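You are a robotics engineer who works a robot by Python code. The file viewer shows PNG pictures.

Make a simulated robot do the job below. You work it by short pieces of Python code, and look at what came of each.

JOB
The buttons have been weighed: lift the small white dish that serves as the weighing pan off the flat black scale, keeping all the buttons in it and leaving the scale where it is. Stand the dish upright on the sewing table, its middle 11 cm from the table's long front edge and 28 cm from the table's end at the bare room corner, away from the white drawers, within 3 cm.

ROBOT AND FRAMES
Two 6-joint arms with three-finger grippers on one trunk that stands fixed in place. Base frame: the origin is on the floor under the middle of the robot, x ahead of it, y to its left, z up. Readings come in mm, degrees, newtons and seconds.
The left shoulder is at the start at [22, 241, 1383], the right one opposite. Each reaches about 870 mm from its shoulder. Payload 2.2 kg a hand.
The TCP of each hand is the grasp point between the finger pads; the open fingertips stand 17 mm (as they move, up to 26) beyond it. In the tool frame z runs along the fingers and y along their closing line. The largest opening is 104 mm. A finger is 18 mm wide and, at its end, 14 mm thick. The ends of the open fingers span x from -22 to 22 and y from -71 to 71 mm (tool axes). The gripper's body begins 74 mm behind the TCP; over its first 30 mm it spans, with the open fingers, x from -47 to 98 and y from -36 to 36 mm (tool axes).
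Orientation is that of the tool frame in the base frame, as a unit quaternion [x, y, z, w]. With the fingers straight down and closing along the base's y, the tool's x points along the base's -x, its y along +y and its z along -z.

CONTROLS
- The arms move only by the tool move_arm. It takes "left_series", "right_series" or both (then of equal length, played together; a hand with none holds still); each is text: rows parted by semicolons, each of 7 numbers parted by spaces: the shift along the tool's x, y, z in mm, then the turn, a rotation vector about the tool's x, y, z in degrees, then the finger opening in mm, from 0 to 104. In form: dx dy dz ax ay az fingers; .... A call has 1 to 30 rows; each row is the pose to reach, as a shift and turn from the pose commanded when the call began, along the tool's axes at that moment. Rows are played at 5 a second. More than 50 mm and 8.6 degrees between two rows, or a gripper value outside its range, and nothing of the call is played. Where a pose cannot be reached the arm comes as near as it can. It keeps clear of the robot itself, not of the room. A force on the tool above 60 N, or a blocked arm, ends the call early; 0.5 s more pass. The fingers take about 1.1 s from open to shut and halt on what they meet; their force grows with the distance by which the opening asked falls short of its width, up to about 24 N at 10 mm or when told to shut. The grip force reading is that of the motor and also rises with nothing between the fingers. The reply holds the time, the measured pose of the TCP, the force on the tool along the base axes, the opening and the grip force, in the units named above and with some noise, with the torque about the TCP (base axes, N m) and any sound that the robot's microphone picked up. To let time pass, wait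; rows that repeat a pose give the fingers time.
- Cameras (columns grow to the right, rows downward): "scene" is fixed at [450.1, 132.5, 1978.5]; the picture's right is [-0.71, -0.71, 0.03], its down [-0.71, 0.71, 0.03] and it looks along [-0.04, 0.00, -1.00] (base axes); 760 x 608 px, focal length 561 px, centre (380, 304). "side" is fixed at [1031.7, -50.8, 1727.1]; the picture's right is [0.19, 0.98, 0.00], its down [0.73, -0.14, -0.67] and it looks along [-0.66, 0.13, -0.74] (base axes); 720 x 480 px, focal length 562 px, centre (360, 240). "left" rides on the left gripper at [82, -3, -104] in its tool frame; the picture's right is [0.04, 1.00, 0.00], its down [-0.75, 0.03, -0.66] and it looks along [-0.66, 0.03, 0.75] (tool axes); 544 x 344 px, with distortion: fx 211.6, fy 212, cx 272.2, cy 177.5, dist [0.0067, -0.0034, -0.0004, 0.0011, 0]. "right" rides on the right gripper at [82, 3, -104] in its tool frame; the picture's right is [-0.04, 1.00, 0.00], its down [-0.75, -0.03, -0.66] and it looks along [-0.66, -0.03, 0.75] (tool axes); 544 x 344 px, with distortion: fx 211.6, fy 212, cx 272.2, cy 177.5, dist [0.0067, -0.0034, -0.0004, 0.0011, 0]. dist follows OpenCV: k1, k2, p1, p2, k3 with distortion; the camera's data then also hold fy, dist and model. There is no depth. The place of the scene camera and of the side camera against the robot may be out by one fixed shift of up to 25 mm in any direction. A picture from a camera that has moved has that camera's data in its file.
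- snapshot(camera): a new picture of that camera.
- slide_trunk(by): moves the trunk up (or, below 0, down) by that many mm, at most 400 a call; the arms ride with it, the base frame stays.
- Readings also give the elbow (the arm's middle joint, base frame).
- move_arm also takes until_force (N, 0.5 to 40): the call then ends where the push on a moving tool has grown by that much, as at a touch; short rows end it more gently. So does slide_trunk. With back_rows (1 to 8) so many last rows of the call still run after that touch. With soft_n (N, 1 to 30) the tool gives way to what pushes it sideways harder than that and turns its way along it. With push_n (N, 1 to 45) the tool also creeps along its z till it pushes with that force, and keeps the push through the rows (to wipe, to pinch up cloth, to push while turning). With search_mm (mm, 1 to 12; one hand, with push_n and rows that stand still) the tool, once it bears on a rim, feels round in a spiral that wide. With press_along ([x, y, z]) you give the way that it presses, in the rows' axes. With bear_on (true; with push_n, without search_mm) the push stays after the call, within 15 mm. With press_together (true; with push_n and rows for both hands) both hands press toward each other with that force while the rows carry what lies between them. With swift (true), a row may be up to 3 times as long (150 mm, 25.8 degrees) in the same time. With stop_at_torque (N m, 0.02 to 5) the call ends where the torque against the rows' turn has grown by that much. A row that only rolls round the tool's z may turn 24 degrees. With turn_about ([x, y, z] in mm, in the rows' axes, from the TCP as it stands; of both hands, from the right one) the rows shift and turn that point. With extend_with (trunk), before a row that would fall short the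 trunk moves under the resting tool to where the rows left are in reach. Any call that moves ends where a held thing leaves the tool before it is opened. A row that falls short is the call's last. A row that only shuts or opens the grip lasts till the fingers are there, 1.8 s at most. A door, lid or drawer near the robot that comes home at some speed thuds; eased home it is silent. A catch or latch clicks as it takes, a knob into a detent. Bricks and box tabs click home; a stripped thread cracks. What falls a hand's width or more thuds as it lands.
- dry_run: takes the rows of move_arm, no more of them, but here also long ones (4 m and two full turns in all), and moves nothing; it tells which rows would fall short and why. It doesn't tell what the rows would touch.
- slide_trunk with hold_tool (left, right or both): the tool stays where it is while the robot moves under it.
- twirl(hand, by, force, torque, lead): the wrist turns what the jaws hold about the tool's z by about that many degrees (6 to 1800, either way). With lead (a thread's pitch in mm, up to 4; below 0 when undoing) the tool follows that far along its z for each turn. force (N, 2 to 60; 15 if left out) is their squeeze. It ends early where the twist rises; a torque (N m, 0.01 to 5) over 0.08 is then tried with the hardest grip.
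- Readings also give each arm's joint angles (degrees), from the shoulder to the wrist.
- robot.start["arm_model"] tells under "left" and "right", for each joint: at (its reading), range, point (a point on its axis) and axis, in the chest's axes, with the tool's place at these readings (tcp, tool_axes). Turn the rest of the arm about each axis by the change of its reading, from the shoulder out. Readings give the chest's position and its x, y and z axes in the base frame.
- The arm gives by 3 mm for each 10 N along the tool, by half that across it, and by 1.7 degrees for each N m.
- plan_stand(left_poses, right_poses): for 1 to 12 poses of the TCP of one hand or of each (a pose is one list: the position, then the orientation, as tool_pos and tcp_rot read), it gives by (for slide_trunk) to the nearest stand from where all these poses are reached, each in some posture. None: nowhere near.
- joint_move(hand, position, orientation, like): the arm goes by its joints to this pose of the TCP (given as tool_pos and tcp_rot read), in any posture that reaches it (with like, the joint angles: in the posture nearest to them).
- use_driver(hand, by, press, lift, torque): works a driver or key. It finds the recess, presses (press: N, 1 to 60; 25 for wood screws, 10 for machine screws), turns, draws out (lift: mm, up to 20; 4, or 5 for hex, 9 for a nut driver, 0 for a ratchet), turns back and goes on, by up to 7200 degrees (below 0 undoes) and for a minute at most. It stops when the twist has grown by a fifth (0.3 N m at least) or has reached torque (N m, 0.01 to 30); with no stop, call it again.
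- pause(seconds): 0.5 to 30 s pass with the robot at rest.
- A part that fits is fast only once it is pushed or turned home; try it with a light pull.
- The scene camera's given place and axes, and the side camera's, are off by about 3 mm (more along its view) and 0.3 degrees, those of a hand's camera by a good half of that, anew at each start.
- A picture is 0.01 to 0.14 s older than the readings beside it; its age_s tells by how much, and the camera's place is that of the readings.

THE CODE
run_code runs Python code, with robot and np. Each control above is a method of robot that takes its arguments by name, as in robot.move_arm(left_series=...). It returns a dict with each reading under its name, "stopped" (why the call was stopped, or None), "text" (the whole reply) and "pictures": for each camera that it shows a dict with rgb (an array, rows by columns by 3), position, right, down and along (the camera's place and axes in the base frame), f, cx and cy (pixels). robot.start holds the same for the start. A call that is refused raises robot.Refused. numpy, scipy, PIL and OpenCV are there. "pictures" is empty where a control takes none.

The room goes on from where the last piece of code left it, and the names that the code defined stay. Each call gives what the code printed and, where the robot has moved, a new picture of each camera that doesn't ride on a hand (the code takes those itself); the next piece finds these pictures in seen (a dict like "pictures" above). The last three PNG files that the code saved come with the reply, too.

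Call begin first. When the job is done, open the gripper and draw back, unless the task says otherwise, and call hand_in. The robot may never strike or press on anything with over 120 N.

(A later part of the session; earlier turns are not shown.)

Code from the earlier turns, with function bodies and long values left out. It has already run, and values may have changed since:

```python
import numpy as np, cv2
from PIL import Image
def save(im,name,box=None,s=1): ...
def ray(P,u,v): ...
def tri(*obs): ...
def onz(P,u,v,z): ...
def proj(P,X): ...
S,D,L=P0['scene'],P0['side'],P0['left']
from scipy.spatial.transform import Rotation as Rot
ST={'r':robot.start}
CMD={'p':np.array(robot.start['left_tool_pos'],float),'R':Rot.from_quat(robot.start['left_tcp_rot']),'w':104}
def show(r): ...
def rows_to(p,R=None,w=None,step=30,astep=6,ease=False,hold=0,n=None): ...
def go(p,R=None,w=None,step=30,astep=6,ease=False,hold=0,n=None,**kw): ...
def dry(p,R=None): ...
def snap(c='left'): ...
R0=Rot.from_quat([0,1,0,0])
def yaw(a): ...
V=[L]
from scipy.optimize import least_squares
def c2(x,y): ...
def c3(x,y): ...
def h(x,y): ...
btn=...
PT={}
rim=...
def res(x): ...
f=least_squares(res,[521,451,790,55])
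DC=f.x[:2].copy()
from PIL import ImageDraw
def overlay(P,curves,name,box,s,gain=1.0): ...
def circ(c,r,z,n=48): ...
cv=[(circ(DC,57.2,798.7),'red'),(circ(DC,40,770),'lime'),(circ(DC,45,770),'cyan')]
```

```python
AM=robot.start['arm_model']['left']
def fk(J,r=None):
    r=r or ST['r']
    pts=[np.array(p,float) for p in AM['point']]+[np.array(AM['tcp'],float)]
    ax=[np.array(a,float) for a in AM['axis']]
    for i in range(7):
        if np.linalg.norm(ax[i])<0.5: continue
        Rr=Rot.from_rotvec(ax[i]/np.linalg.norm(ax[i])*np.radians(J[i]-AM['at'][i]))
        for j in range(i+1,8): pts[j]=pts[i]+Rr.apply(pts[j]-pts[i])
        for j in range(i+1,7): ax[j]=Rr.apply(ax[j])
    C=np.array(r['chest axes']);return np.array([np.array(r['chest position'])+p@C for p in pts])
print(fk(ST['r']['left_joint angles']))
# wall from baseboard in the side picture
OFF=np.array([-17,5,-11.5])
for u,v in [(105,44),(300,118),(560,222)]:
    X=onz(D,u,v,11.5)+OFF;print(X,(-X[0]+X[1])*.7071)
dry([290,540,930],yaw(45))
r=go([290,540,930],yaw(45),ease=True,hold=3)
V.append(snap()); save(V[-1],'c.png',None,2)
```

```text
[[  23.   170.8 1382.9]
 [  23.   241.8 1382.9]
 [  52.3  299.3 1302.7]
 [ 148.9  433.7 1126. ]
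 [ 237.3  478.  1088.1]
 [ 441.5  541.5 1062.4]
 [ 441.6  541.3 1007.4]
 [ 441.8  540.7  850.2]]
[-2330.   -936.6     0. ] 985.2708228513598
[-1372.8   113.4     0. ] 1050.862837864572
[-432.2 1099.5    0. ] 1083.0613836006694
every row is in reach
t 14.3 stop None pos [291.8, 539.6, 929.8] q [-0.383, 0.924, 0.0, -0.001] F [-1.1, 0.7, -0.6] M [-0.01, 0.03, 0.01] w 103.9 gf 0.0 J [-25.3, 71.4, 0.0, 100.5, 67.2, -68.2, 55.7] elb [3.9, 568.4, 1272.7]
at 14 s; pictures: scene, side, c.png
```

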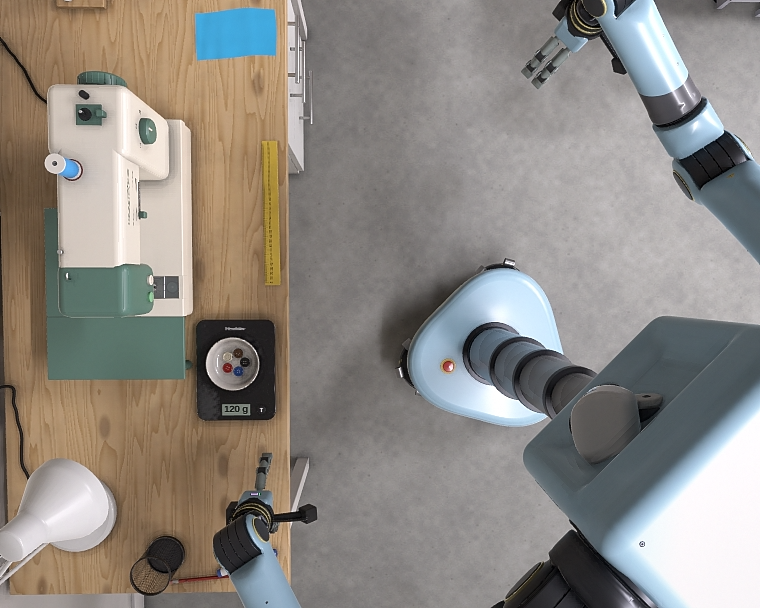

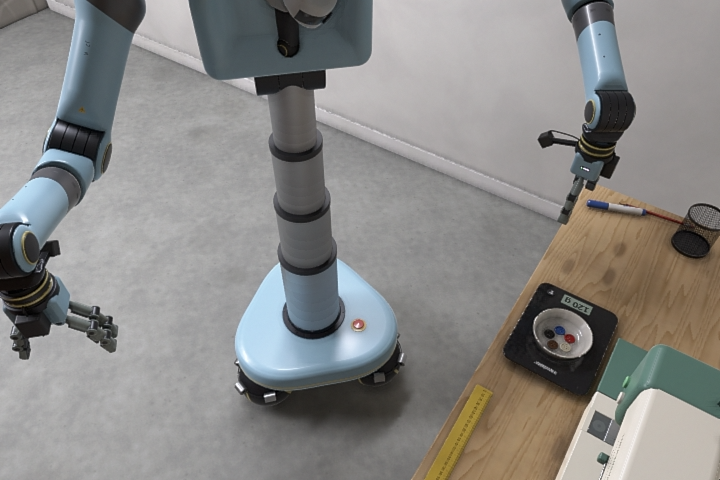

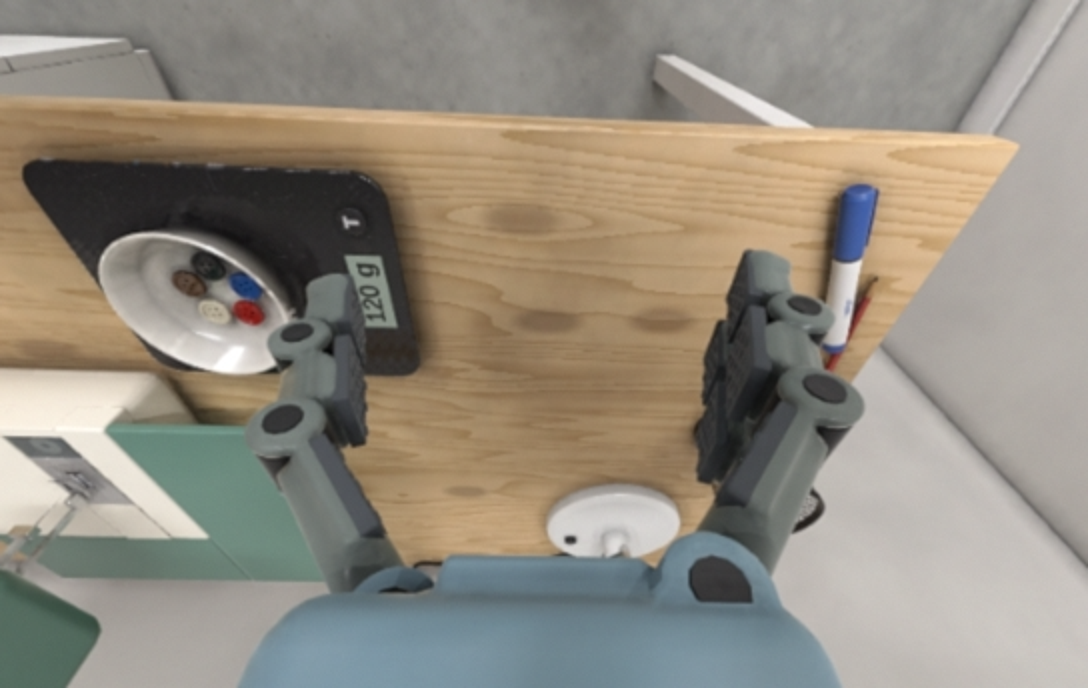

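```python
def projN(P,X):
    d=X-P['position'];c=np.stack([d@P['right'],d@P['down'],d@P['along']],-1)
    x=c[...,0]/c[...,2];y=c[...,1]/c[...,2]
    if 'dist' in P:
        k1,k2,p1,p2,k3=P['dist'];r2=x*x+y*y;g=1+k1*r2+k2*r2*r2
        x,y=x*g+2*p1*x*y+p2*(r2+2*x*x),y*g+p1*(r2+2*y*y)+2*p2*x*y
    return (P['cx']+P['f']*x).astype(np.float32),(P['cy']+P.get('fy',P['f'])*y).astype(np.float32)
A_=np.array([1,-1,0])/2**.5;B_=np.array([1,1,0])/2**.5
def rect(P,z,a0,a1,b0,b1,s=1):
    a,b=np.meshgrid(np.arange(a0,a1,1/s),np.arange(b0,b1,1/s))
    X=a[...,None]*A_+b[...,None]*B_+np.array([0,0,z]);u,v=projN(P,X)
    return cv2.remap(P['rgb'],u,v,cv2.INTER_CUBIC)
def hp(im):
    g=im.astype(np.float32).mean(2);g=cv2.GaussianBlur(g,(0,0),1.2)-cv2.GaussianBlur(g,(0,0),8);return (g-g.mean())/g.std()
for i,j,bx in [(5,1,(-200,-100,600,760)),(5,0,(-220,-110,600,700)),(5,4,(-130,-90,600,740))]:
    zs=np.arange(738,762,1.);c=[float((hp(rect(V[i],z,*bx))*hp(rect(V[j],z,*bx))).mean()) for z in zs]
    print(i,j,zs[np.argmax(c)],round(max(c),2))
for z in (746,750):
  for p in [(1019,146),(935,265),(860,372),(700,135),(400,120),(100,107)]:
    X=onz(V[5],*h(*p),z);print(z,p,X,round(X@A_,1),round(X@B_,1))
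print('scene')
for p in [(290,590.7),(100,592.7),(12,594.5),(289.5,420),(288,200),(287,20)]:
    X=onz(S,*p,760.5)+OFF;print(p,X,round(X@A_,1),round(X@B_,1))
print('dish',DC@A_[:2],DC@B_[:2])
save(V[5],'a.png',(400,40,544,200),6)
```

```text
5 1 761.0 0.28
5 0 761.0 0.23
5 4 756.0 0.7
746 (1019, 146) [ 70.2 737.9 746. ] -472.1 571.4
746 (935, 265) [128.9 797.3 746. ] -472.6 654.9
746 (860, 372) [206.1 876.6 746. ] -474.2 765.6
746 (700, 135) [214.1 595.9 746. ] -270.0 572.7
746 (400, 120) [343.7 464.6 746. ] -85.5 571.6
746 (100, 107) [469.7 338.7 746. ] 92.7 571.6
750 (1019, 146) [ 72.5 734.3 750. ] -467.9 570.5
750 (935, 265) [130.4 792.9 750. ] -468.5 652.9
750 (860, 372) [206.5 871.1 750. ] -470.0 762.0
750 (700, 135) [214.4 594.3 750. ] -268.7 571.8
750 (400, 120) [342.2 464.8 750. ] -86.7 570.7
750 (100, 107) [466.5 340.6 750. ] 89.0 570.7
scene
(290, 590.7) [ 76.1 725.3 749. ] -459.1 566.6
(100, 592.7) [ 368.6 1015.   749. ] -457.1 978.4
(12, 594.5) [ 500.9 1148.7  749. ] -458.0 1166.4
(289.5, 420) [342.5 457.7 749. ] -81.4 565.8
(288, 200) [679.8 121.5 749. ] 394.7 566.6
(287, 20) [ 949.3 -147.8  749. ] 775.8 566.8
dish 48.41708910211373 678.5839757743418
at 14 s; pictures: a.png
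```

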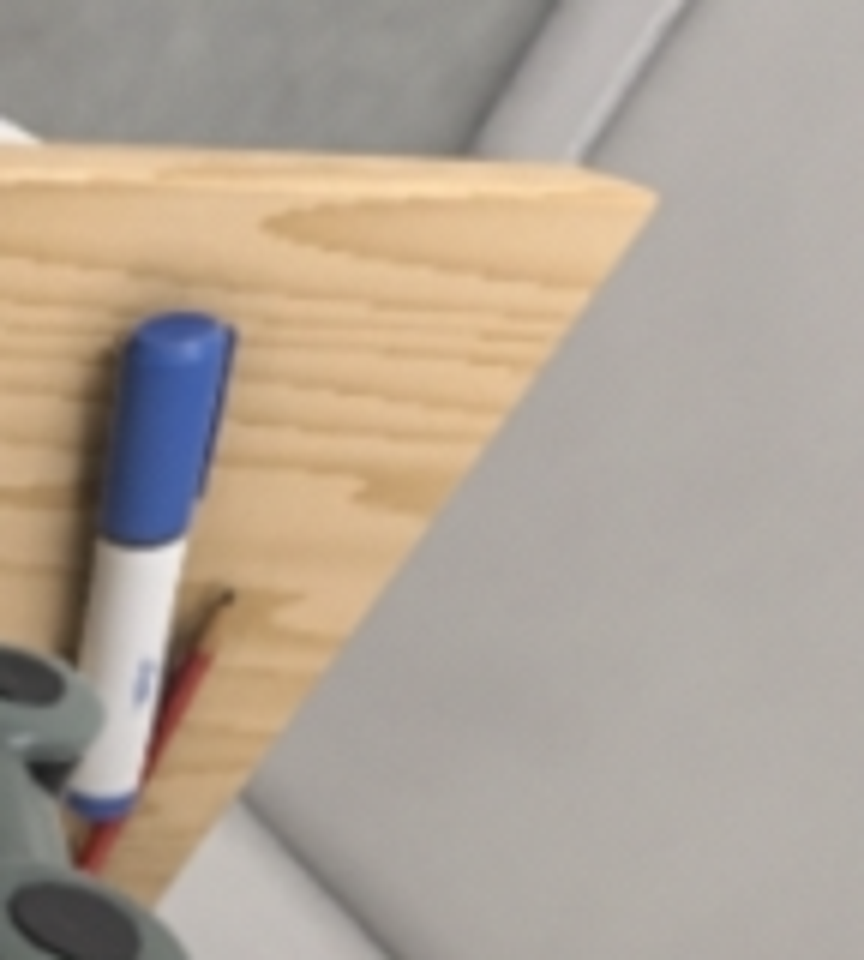

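```python
for i,j,bx in [(5,1,(-200,-110,600,740)),(5,0,(-220,-110,600,700)),(5,4,(-130,-90,600,740)),(1,4,(-130,-90,600,740)),(0,4,(-130,-90,600,700))]:
    zs=np.arange(740,775,1.);c=[float((hp(rect(V[i],z,*bx))*hp(rect(V[j],z,*bx))).mean()) for z in zs]
    print(i,j,zs[np.argmax(c)],round(max(c),2))
r=go(CMD['p'],w=24,n=1,hold=5);F24=snap();r24=r
r=go(CMD['p'],w=4,n=1,hold=4);F4=snap();r4=r
sd=snap('side')
save(F24,'a.png',(190,80,360,300),5);save(F4,'b.png',(190,80,360,300),5);save(sd,'c.png',(520,110,650,250),7)
```

```text
5 1 769.0 0.29
5 0 763.0 0.24
5 4 756.0 0.7
1 4 752.0 0.95
0 4 750.0 0.95
t 16.5 stop None pos [289.7, 539.1, 930.4] q [-0.383, 0.924, 0.0, -0.001] F [-0.5, -0.1, -0.4] M [0.02, 0.03, 0.0] w 24.6 gf 0.1 J [-25.6, 71.8, 0.0, 100.6, 67.5, -67.9, 55.9] elb [2.1, 568.9, 1273.0]
t 18.1 stop None pos [289.9, 539.2, 930.0] q [-0.383, 0.924, 0.0, -0.001] F [-0.3, 0.0, -0.6] M [0.0, 0.01, 0.01] w 2.8 gf 0.0 J [-25.4, 71.6, 0.0, 100.5, 67.3, -68.1, 55.8] elb [-1.0, 567.2, 1273.3]
at 18 s; pictures: scene, side, a.png, b.png, c.png
```

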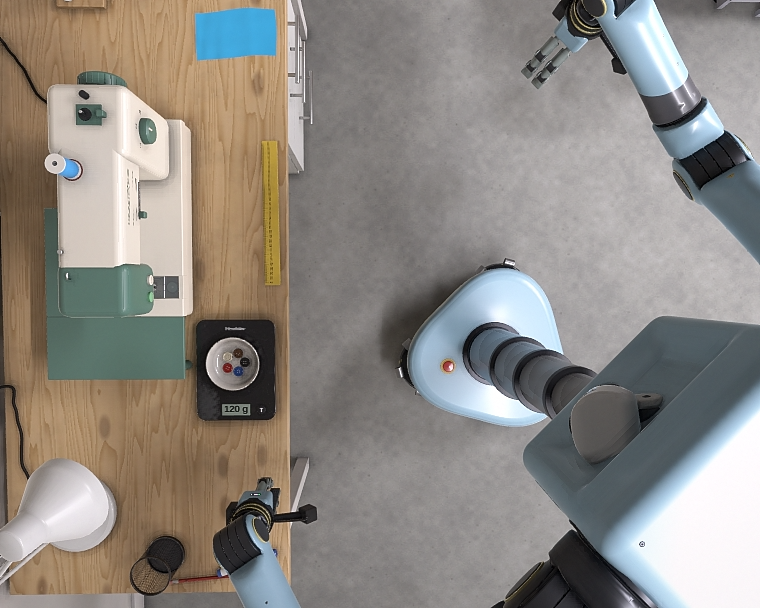

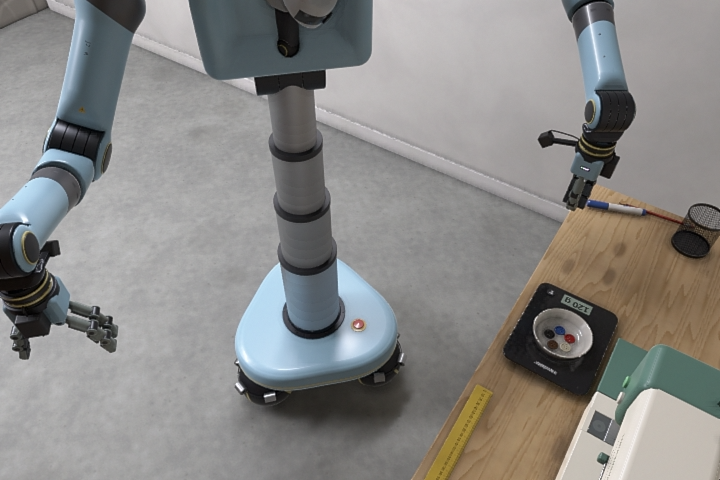

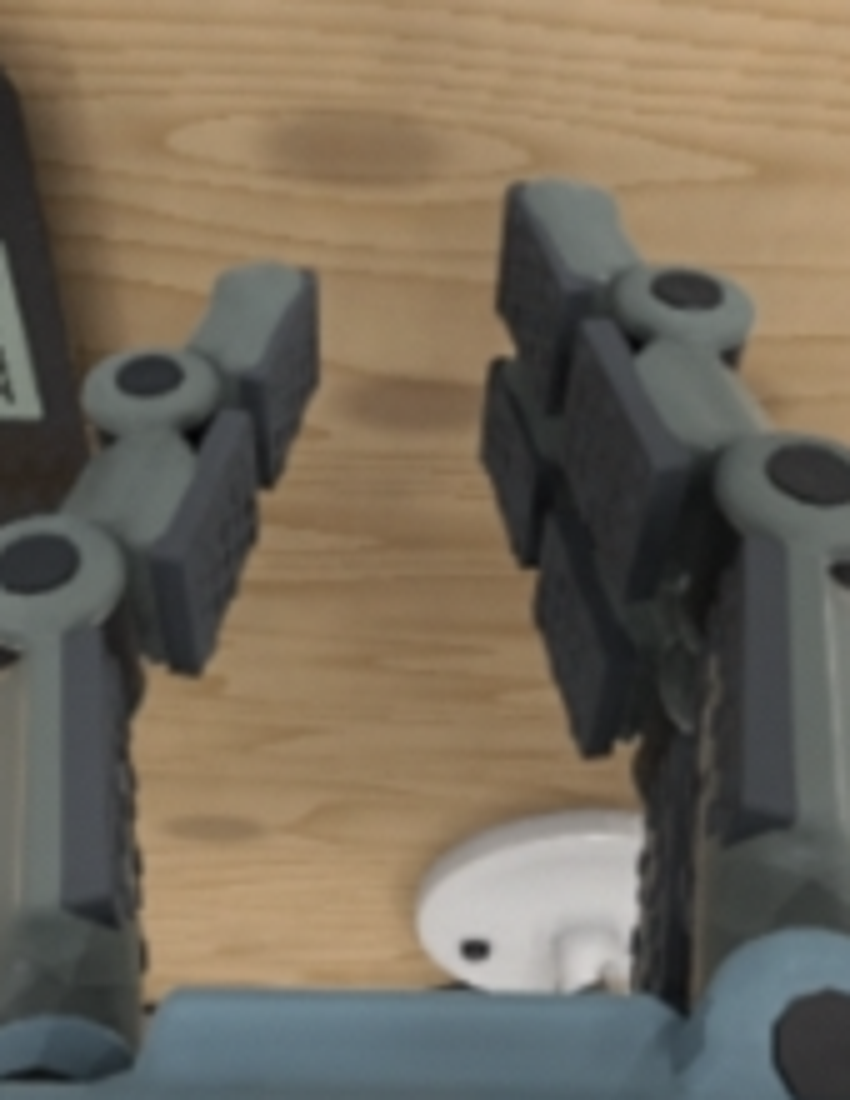

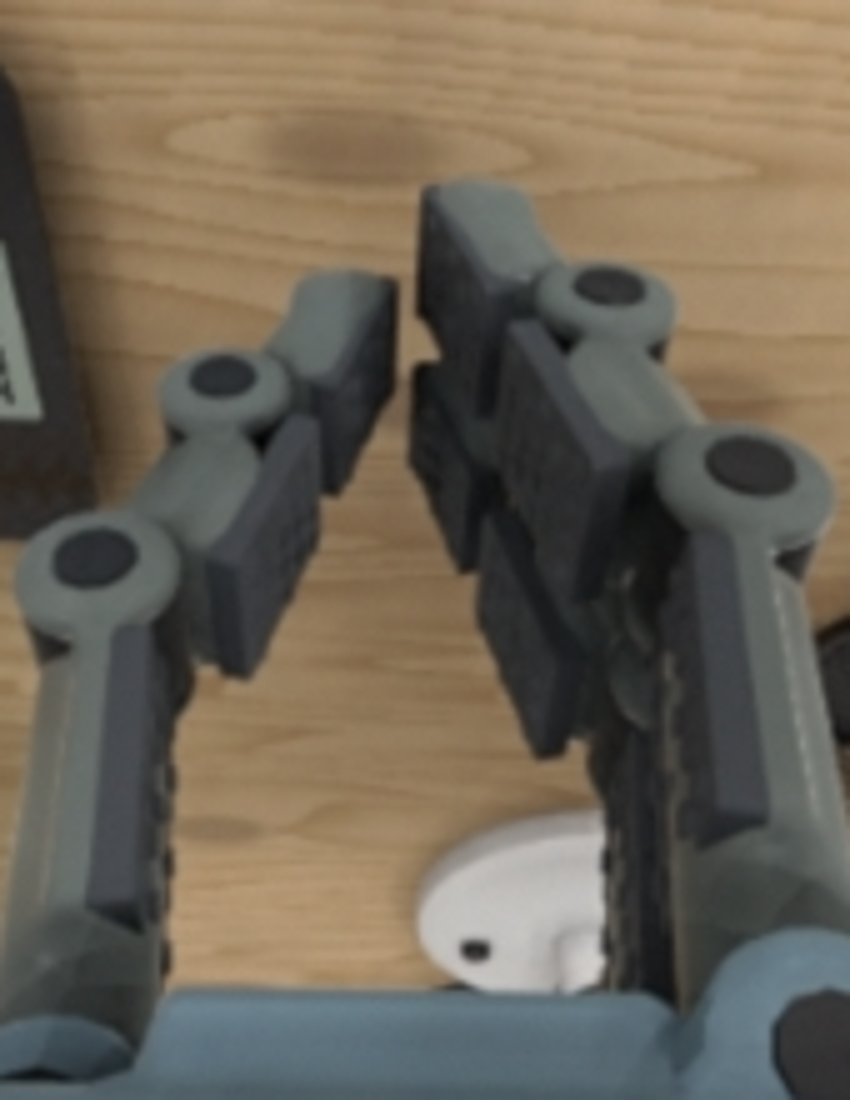

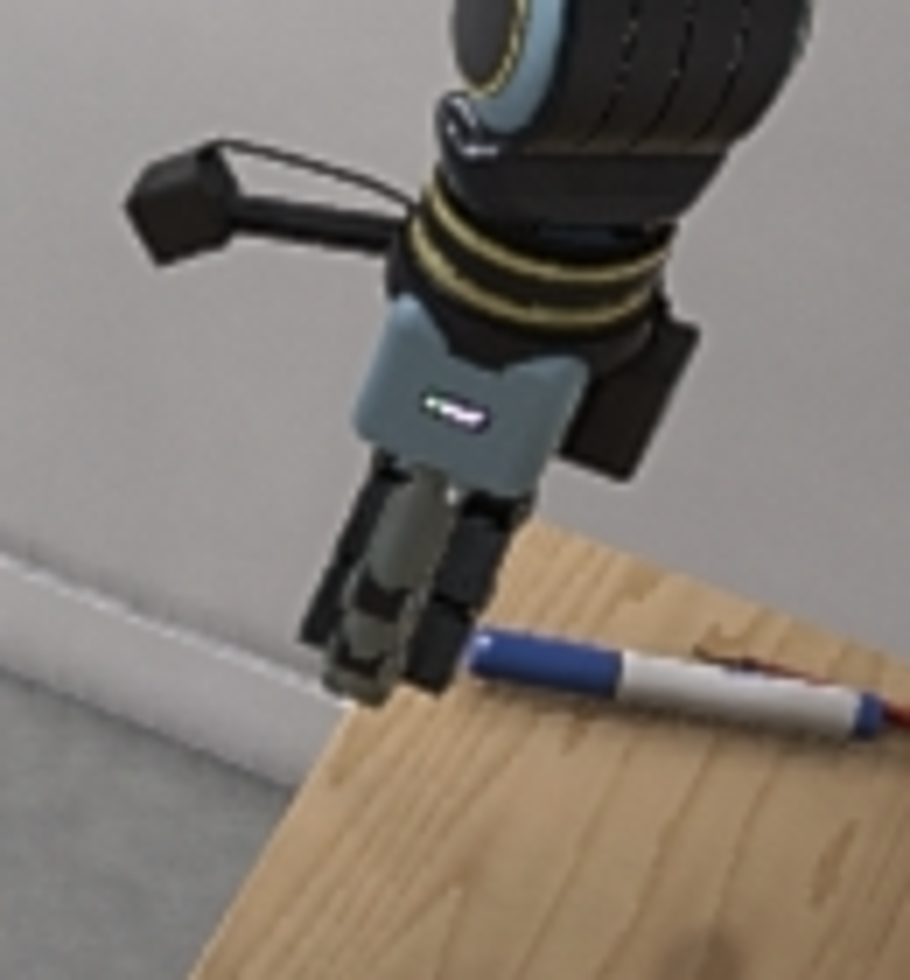

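```python
def toolpt(P,r,u,v,x):
    o,d=ray(P,u,v);R=Rot.from_quat(r['left_tcp_rot']);o=R.inv().apply(o-np.array(r['left_tool_pos']));d=R.inv().apply(d)
    return o+d*(x-o[0])/d[0]
cf=lambda x,y:(190+x/5-.5,80+y/5-.5)
for nm,P,r,pts in [('w4',F4,r4,[((398,281),8.5),((392,400),-8.5),((336,390),8.5),((336,492),-8.5),((420,190),21.5),((418,312),4.5),((497,292),21.5),((492,412),4.5),((412,368),-4.5),((412,462),-21.5),((465,572),-21.5),((318,420),8.5),((238,565),8.5),((508,325),21.5),((598,470),21.5)]),
                   ('w24',F24,r24,[((317,270),8.5),((268,382),8.5),((507,187),21.5),((570,290),21.5)])]:
    for p,x in pts: print(nm,p,toolpt(P,r,*cf(*p),x))
V.append(F24)
for i,j,bx in [(6,4,(-130,-90,600,690)),(6,1,(-150,-90,600,690)),(6,0,(-150,-90,600,690))]:
    zs=np.arange(740,775,1.);c=[float((hp(rect(V[i],z,*bx))*hp(rect(V[j],z,*bx))).mean()) for z in zs]
    print(i,j,zs[np.argmax(c)],round(max(c),2))
save(F24,'a.png',None,2)
```

```text
w4 (398, 281) [ 8.5 -2.8 24.2]
w4 (392, 400) [-8.5 -3.1 20.1]
w4 (336, 390) [ 8.5 -9.8 -1.7]
w4 (336, 492) [ -8.5 -10.   -0.4]
w4 (420, 190) [21.5 -0.4 24.7]
w4 (418, 312) [ 4.5  0.1 22.9]
w4 (497, 292) [21.5  8.  -0.3]
w4 (492, 412) [4.5 9.1 0.4]
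w4 (412, 368) [-4.5 -0.4 22.5]
w4 (412, 462) [-21.5   0.3  22.1]
w4 (465, 572) [-21.5   7.6  -1.3]
w4 (318, 420) [  8.5 -11.5  -7.6]
w4 (238, 565) [  8.5 -17.7 -31. ]
w4 (508, 325) [21.5  8.8 -7. ]
w4 (598, 470) [ 21.5  15.3 -30.7]
w24 (317, 270) [  8.5 -14.   26.4]
w24 (268, 382) [  8.5 -17.9  -0.5]
w24 (507, 187) [21.5 10.9 26.5]
w24 (570, 290) [21.5 16.3  0.8]
6 4 751.0 0.63
6 1 747.0 0.34
6 0 755.0 0.57
at 18 s; pictures: a.png
```

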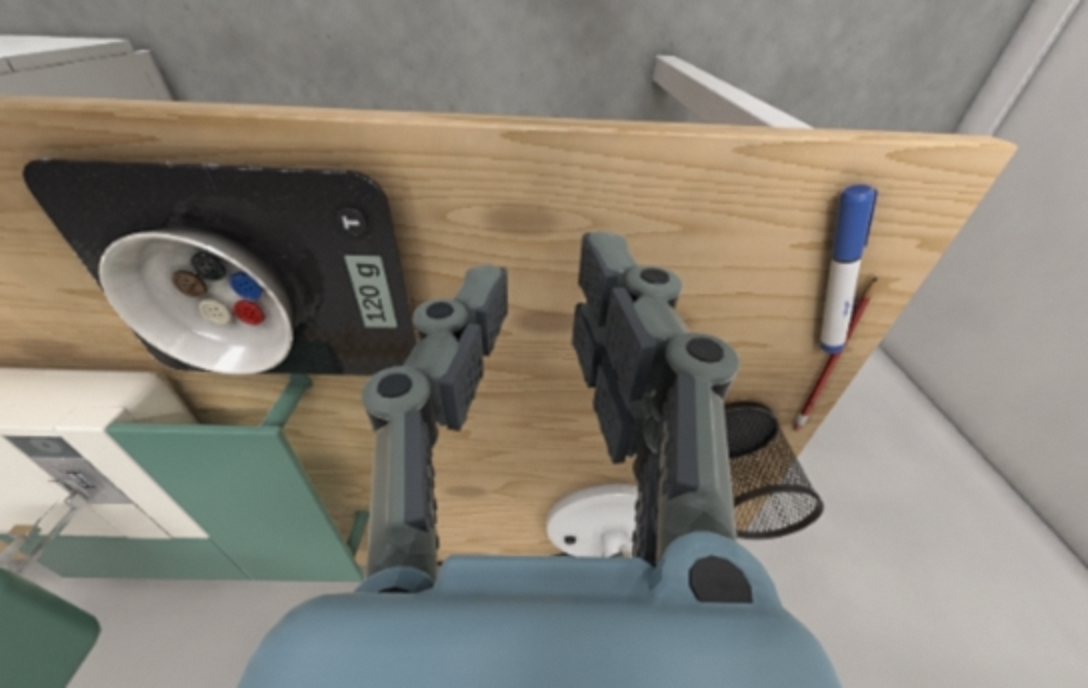

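```python
Z_=np.array([0,0,1.])
def Rg(th):
    t=np.radians(th);z=B_*np.sin(t)-Z_*np.cos(t);y=B_*np.cos(t)+Z_*np.sin(t);return Rot.from_matrix(np.stack([np.cross(y,z),y,z],1))
TH=26;RG=Rg(TH)
DC3=np.array([*DC,0])
tip=DC3-B_*48.3+Z_*787
PG=tip-RG.apply([0,0,24.5])
UP=-B_*np.sin(np.radians(21))+Z_*np.cos(np.radians(21))
print(PG,RG.as_quat())
PT_=PG-A_*231+Z_*(-19)
print(robot.plan_stand(left_poses=[[*PG,*RG.as_quat()],[*(PG+UP*60),*RG.as_quat()],[*PT_,*RG.as_quat()],[*(PT_+UP*80),*RG.as_quat()]])['text'])
dry(PG+UP*70,RG)
r=go(PG+UP*70,RG,w=20,ease=True,hold=4)
robot.pause(seconds=0.6)
V.append(snap());save(V[-1],'a.png',None,2)
```

```text
[472.3 403.8 809. ] [0.4 0.9 0.2 0.1]
by: 0.0
every row is in reach
t 24.0 stop None pos [456.0, 386.0, 874.2] q [0.373, 0.901, 0.205, 0.087] F [-0.2, -0.6, 0.3] M [-0.01, -0.01, 0.02] w 19.9 gf 0.0 J [3.7, 13.3, 0.0, 94.7, -5.0, -79.8, -43.4] elb [73.0, 318.8, 1051.0]
at 25 s; pictures: scene, side, a.png
```

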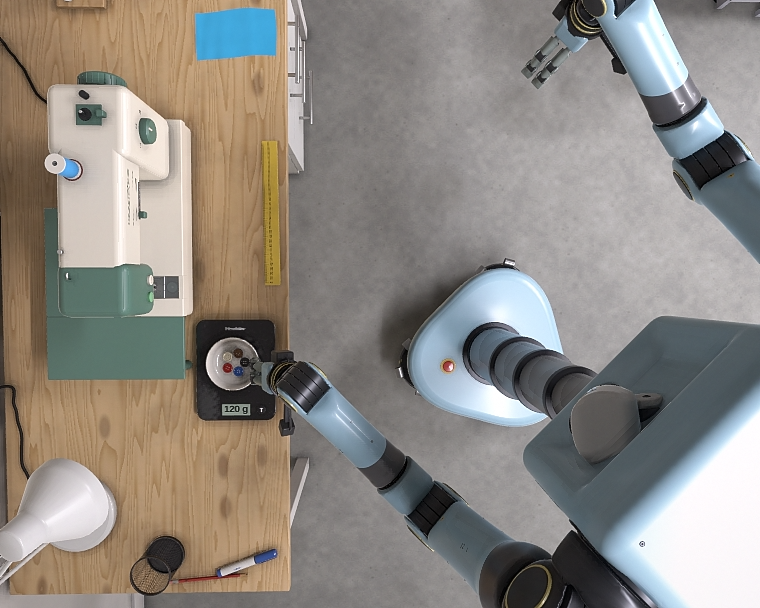

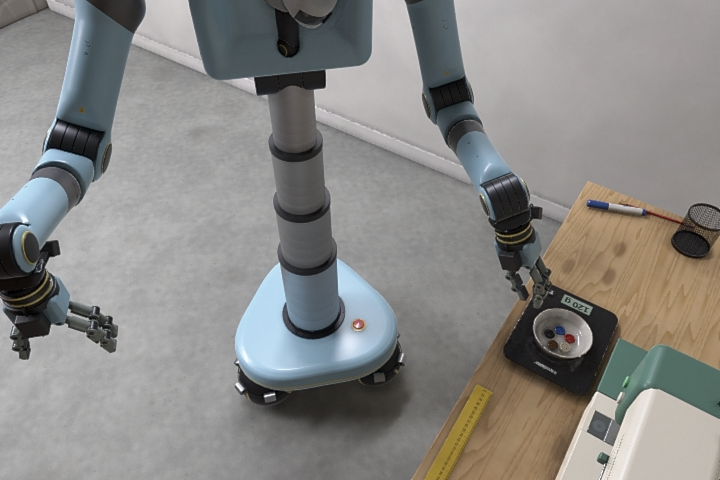

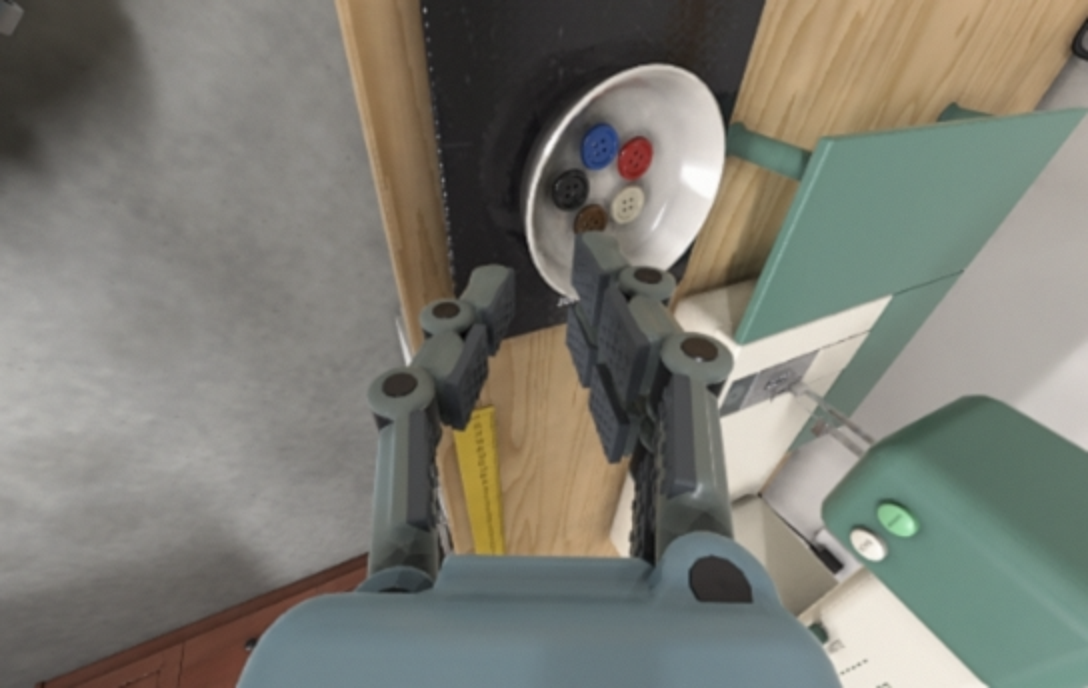

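```python
cv=[(circ(DC,57.2,798.7),'red'),(circ(DC,49,778),'lime')]
overlay(V[-1],cv,'a.png',(230,20,380,170),6,0.7)
r=go(PG+UP*24,RG,step=12,ease=True,hold=3)
r=robot.pause(seconds=0.6);show(r)
V.append(snap());overlay(V[-1],cv,'b.png',(220,30,410,220),5,0.7)
```

```text
t 26.7 stop None pos [469.5, 396.9, 830.9] q [0.373, 0.901, 0.205, 0.087] F [0.0, 0.5, 0.0] M [0.05, -0.02, -0.03] w 19.9 gf 0.0 J [6.3, 12.8, 0.0, 83.7, -5.6, -71.3, -43.2] elb [84.9, 320.6, 1053.3]
t 27.3 stop None pos [469.5, 396.8, 830.9] q [0.373, 0.901, 0.205, 0.087] F [-0.6, 0.1, 0.6] M [0.01, -0.01, -0.03] w 19.9 gf 0.0 J [6.3, 12.8, 0.0, 83.7, -5.6, -71.3, -43.2] elb [84.9, 320.6, 1053.3]
at 27 s; pictures: scene, side, a.png, b.png
```

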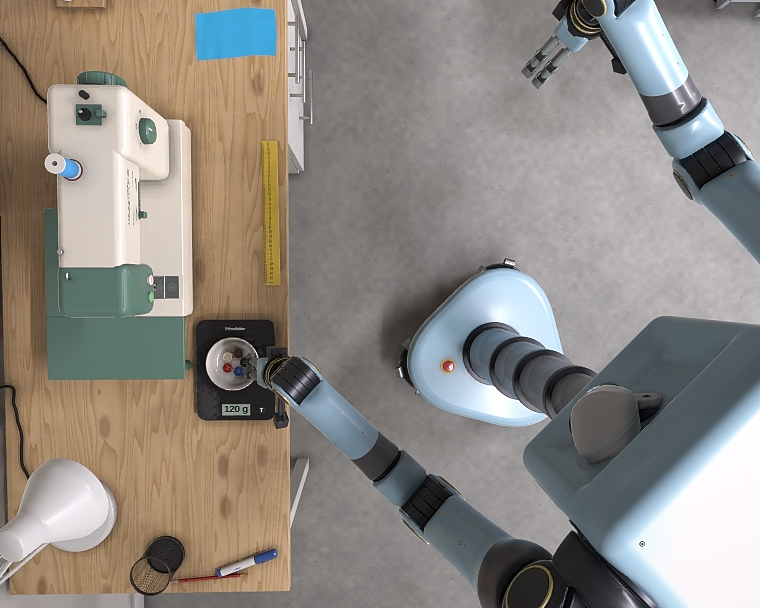

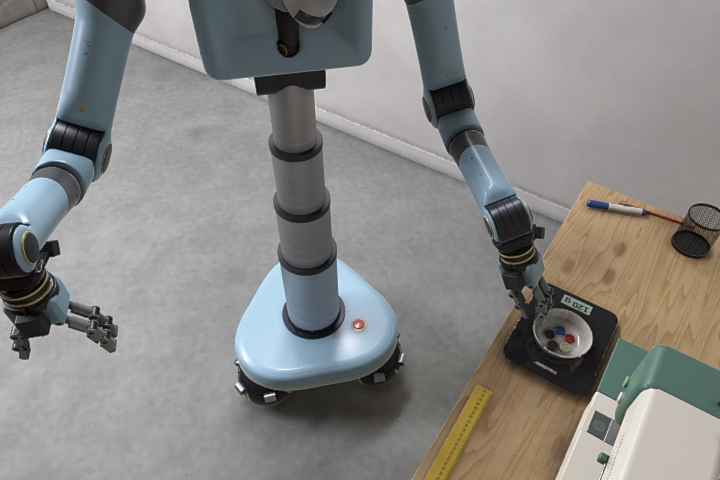

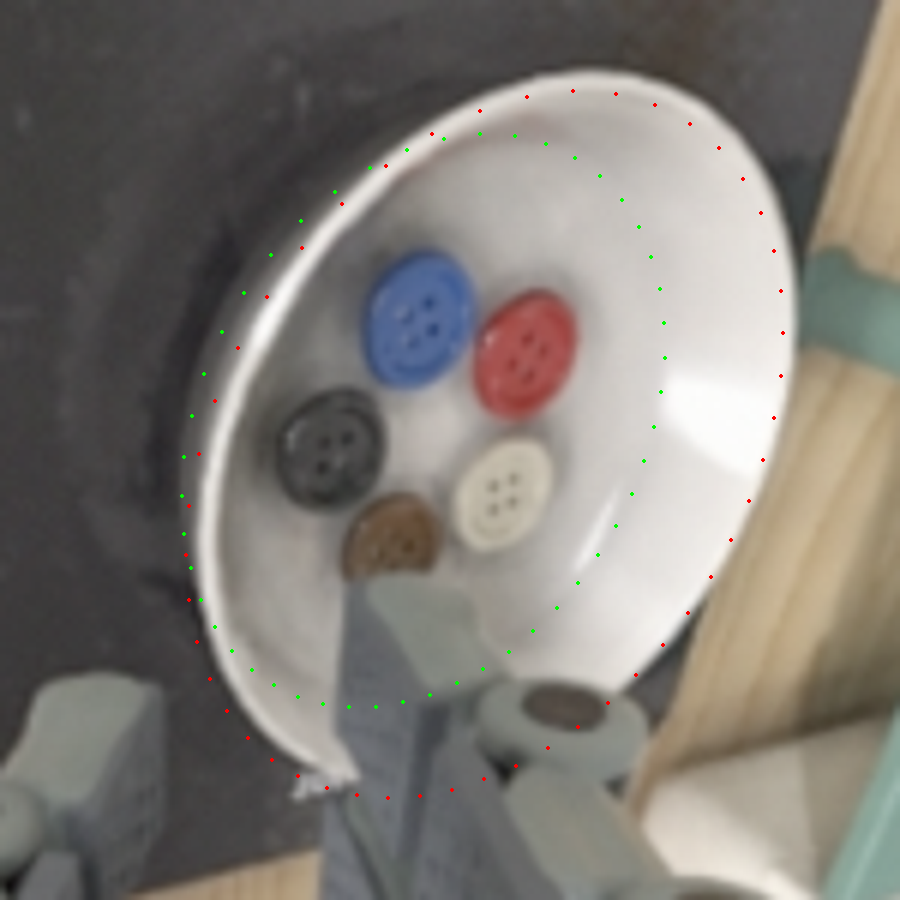

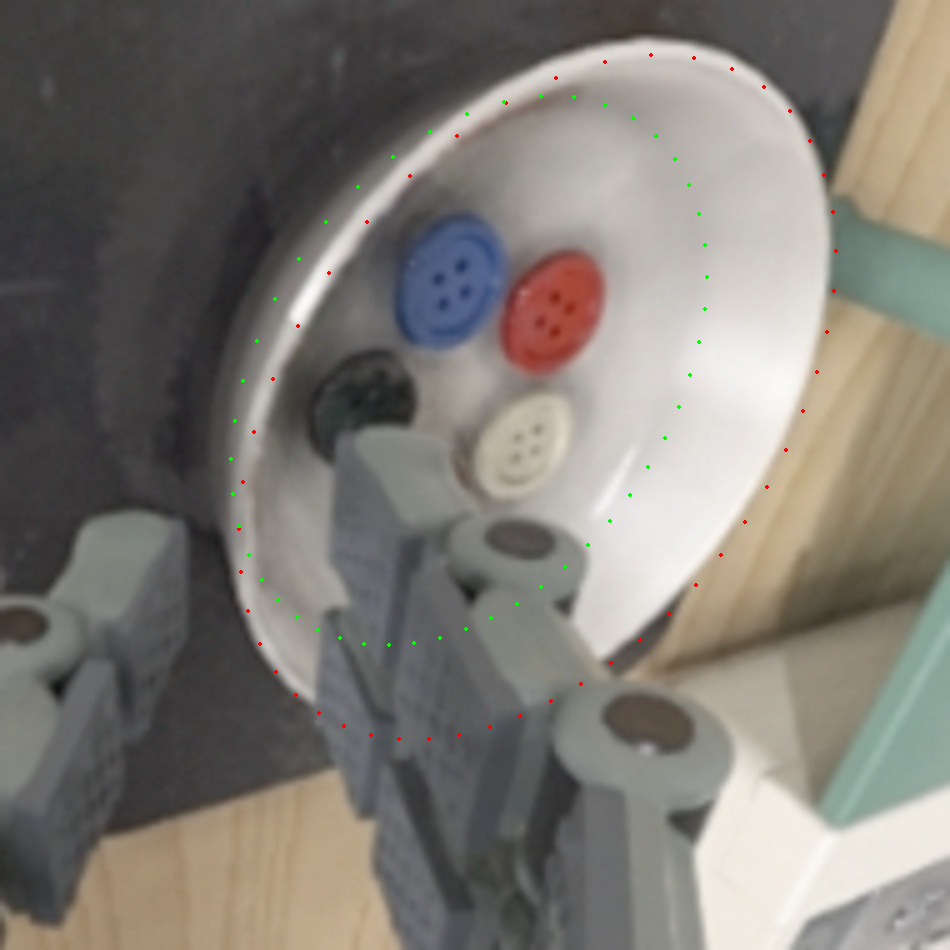

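```python
from scipy.ndimage import map_coordinates
def rimpts(P,c,rad,z,angs,span=4):
    g=P['rgb'].astype(float)[...,2];out=[]
    for a in angs:
        X=lambda rr:np.array([c[0]+rr*np.cos(a),c[1]+rr*np.sin(a),z])
        p=proj(P,X(rad));t=proj(P,np.array([c[0]+rad*np.cos(a+.02),c[1]+rad*np.sin(a+.02),z]))-p
        n=np.array([t[1],-t[0]]);n/=np.linalg.norm(n)
        if n@(proj(P,X(rad+2))-p)<0:n=-n
        s=np.arange(-span,span+.01,.1);v=map_coordinates(g,[p[1]+s*n[1],p[0]+s*n[0]],order=3)
        d=np.gradient(v,s);i=np.argmin(d)
        if d[i]<-20 and 0<i<len(s)-1: out.append(p+s[i]*n)
    return np.array(out)
angs=np.linspace(0,2*np.pi,90,endpoint=False)
for i in [1,2,3,4,6,7,8]:
    pts=rimpts(V[i],DC,57.2,798.7,angs)
    ff=least_squares(lambda x:[np.linalg.norm(onz(V[i],u,v,x[2])[:2]-x[:2])-57.2 for u,v in pts],[*DC,798.7],loss='cauchy',f_scale=0.4)
    print(i,len(pts),ff.x,round(ff.x@A_,1),round(ff.x@B_,1),np.median(abs(ff.fun)).round(2))
print(CMD['p'])
r=robot.pause(seconds=1);show(r);print(r['chest position'],r['chest axes'])
```

```text
1 90 [516.  445.2 798.2] 50.1 679.6 0.14
2 90 [514.1 445.6 798.7] 48.4 678.6 0.06
3 90 [515.4 445.3 798.9] 49.5 679.3 0.18
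4 90 [514.  445.3 798.7] 48.6 678.3 0.16
6 90 [518.2 442.7 797.5] 53.3 679.4 0.19
7 75 [514.3 448.5 798.4] 46.5 680.8 0.1
8 73 [512.6 446.  797.6] 47.1 677.8 0.09
[466.2 397.8 831.4]
t 28.3 stop None pos [469.5, 396.9, 830.9] q [0.373, 0.901, 0.205, 0.087] F [0.5, 0.1, 0.0] M [-0.01, 0.0, -0.02] w 19.9 gf 0.1 J [6.3, 12.8, 0.0, 83.7, -5.6, -71.3, -43.2] elb [84.9, 320.6, 1053.3]
[3.3, 0.6, 1382.9] [[1.0, 0.0, -0.0072], [0.0, 1.0, 0.0], [0.0072, 0.0, 1.0]]
at 28 s; pictures: scene, side
```

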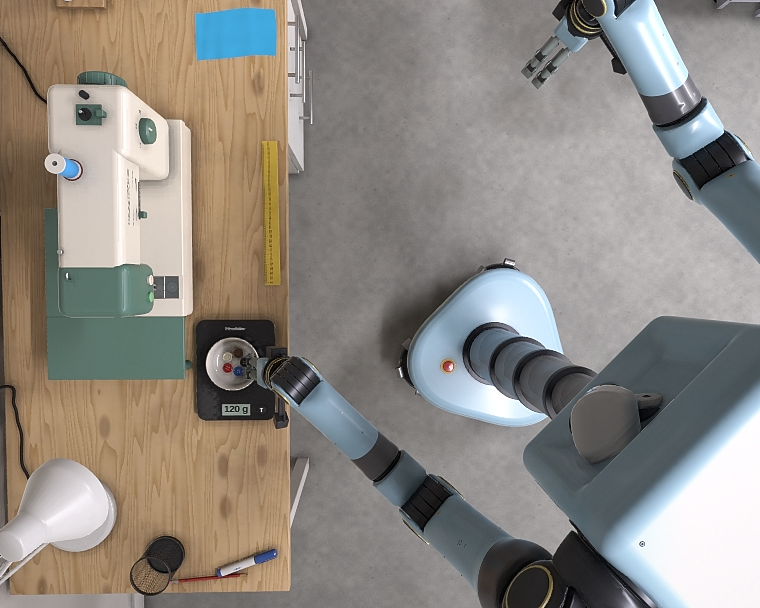

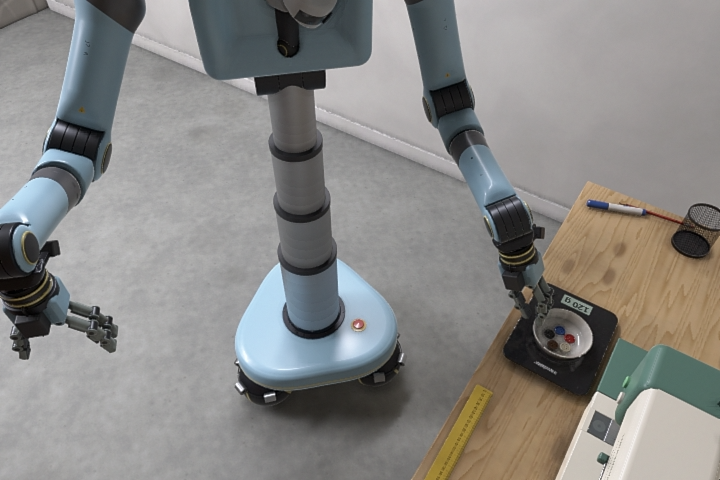

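```python
def fitrim(P,c=None,z=798.2,span=4):
    c=DC if c is None else c
    pts=rimpts(P,c,57.2,z,angs,span)
    ff=least_squares(lambda x:[np.linalg.norm(onz(P,u,v,x[2])[:2]-x[:2])-57.2 for u,v in pts],[*c[:2],z],loss='cauchy',f_scale=0.4)
    print('rim',len(pts),ff.x,'a,b',round(ff.x@A_,1),round(ff.x@B_,1),np.median(abs(ff.fun)).round(2));return ff.x
def rel(r,X):
    p=np.array(r['left_tool_pos']);d=p-X;print('TCP-rim centre a,b,z',round(d@A_,1),round(d@B_,1),round(d[2],1),' (want 0, -57.8, 10.8)')
r=go(CMD['p']-A_*3.2+B_*3.6-Z_*11,RG,n=5,hold=2,until_force=3)
r=robot.pause(seconds=0.6);show(r)
V.append(snap());X=fitrim(V[-1]);rel(r,X)
save(V[-1],'a.png',(200,30,430,240),4)
```

```text
t 29.9 stop None pos [467.2, 402.5, 818.0] q [0.373, 0.901, 0.205, 0.088] F [0.5, -0.5, 1.1] M [0.01, 0.0, -0.01] w 19.9 gf 0.1 J [6.4, 13.2, 0.0, 81.2, -5.2, -69.0, -43.1] elb [87.3, 320.0, 1052.7]
t 30.5 stop None pos [467.3, 402.6, 818.1] q [0.372, 0.901, 0.206, 0.087] F [0.3, -0.1, -0.1] M [-0.01, -0.01, -0.01] w 19.9 gf 0.1 J [6.4, 13.2, 0.0, 81.3, -5.2, -69.0, -43.1] elb [87.3, 320.0, 1052.7]
rim 74 [514.2 446.2 799.1] a,b 48.1 679.1 0.1
TCP-rim centre a,b,z -2.3 -64.0 19.0  (want 0, -57.8, 10.8)
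at 31 s; pictures: scene, side, a.png
```

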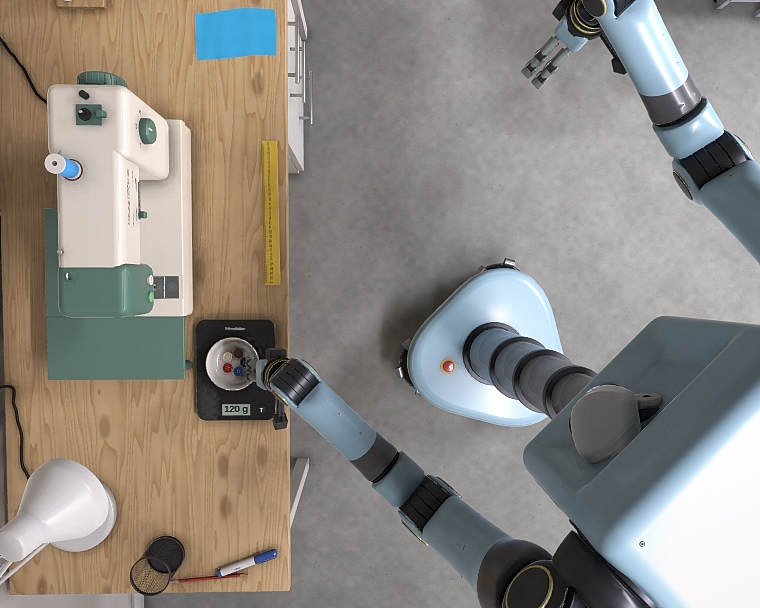

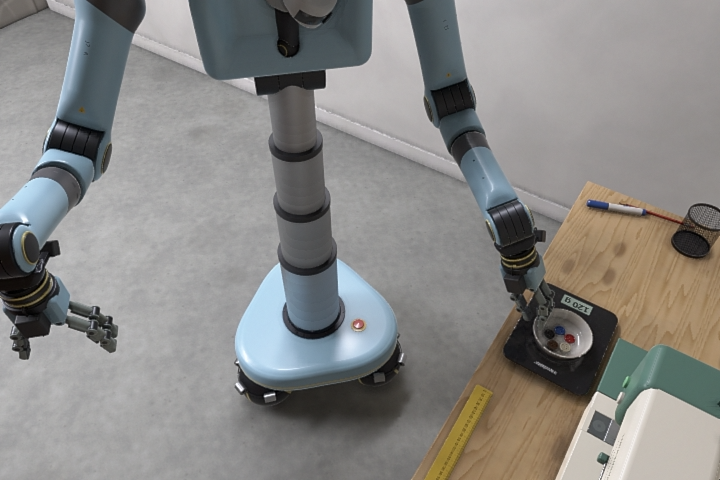

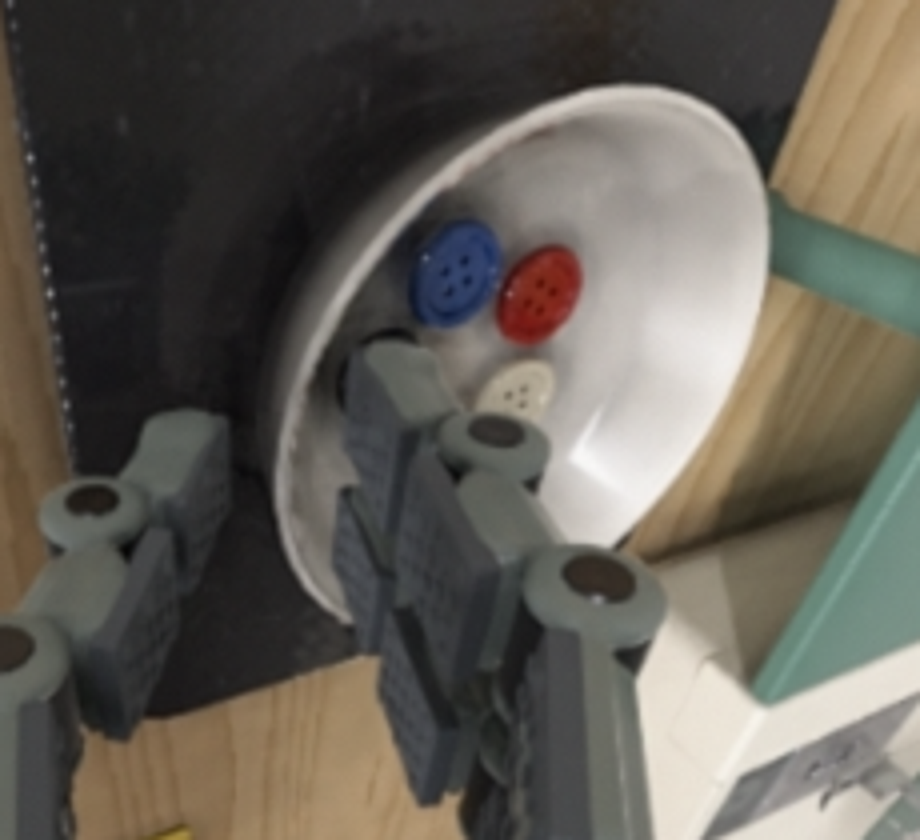

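```python
r=go(CMD['p']+A_*1.8+B_*4.8-Z_*8.5,RG,n=5,hold=2,until_force=3)
r=robot.pause(seconds=0.8);show(r);F_free=np.array(r['left_ft_force'])
V.append(snap());X=fitrim(V[-1]);rel(r,X)
save(V[-1],'a.png',(200,30,430,240),4)
save(snap('side'),'b.png',(480,240,640,400),6)
```

```text
t 32.1 stop None pos [472.3, 405.4, 811.2] q [0.372, 0.901, 0.206, 0.087] F [-0.9, -0.1, 0.6] M [0.02, -0.05, 0.02] w 19.9 gf 0.0 J [7.4, 13.2, 0.0, 78.8, -5.3, -67.4, -43.1] elb [89.1, 318.9, 1058.5]
t 32.9 stop None pos [472.0, 405.3, 811.1] q [0.372, 0.901, 0.206, 0.087] F [-0.3, -0.7, -0.4] M [-0.02, -0.04, 0.01] w 19.9 gf 0.1 J [7.3, 13.1, 0.0, 78.8, -5.3, -67.4, -43.1] elb [89.1, 318.9, 1058.5]
rim 59 [514.6 448.3 799.3] a,b 46.9 680.9 0.1
TCP-rim centre a,b,z 0.2 -60.5 11.8  (want 0, -57.8, 10.8)
at 33 s; pictures: scene, side, a.png, b.png
```

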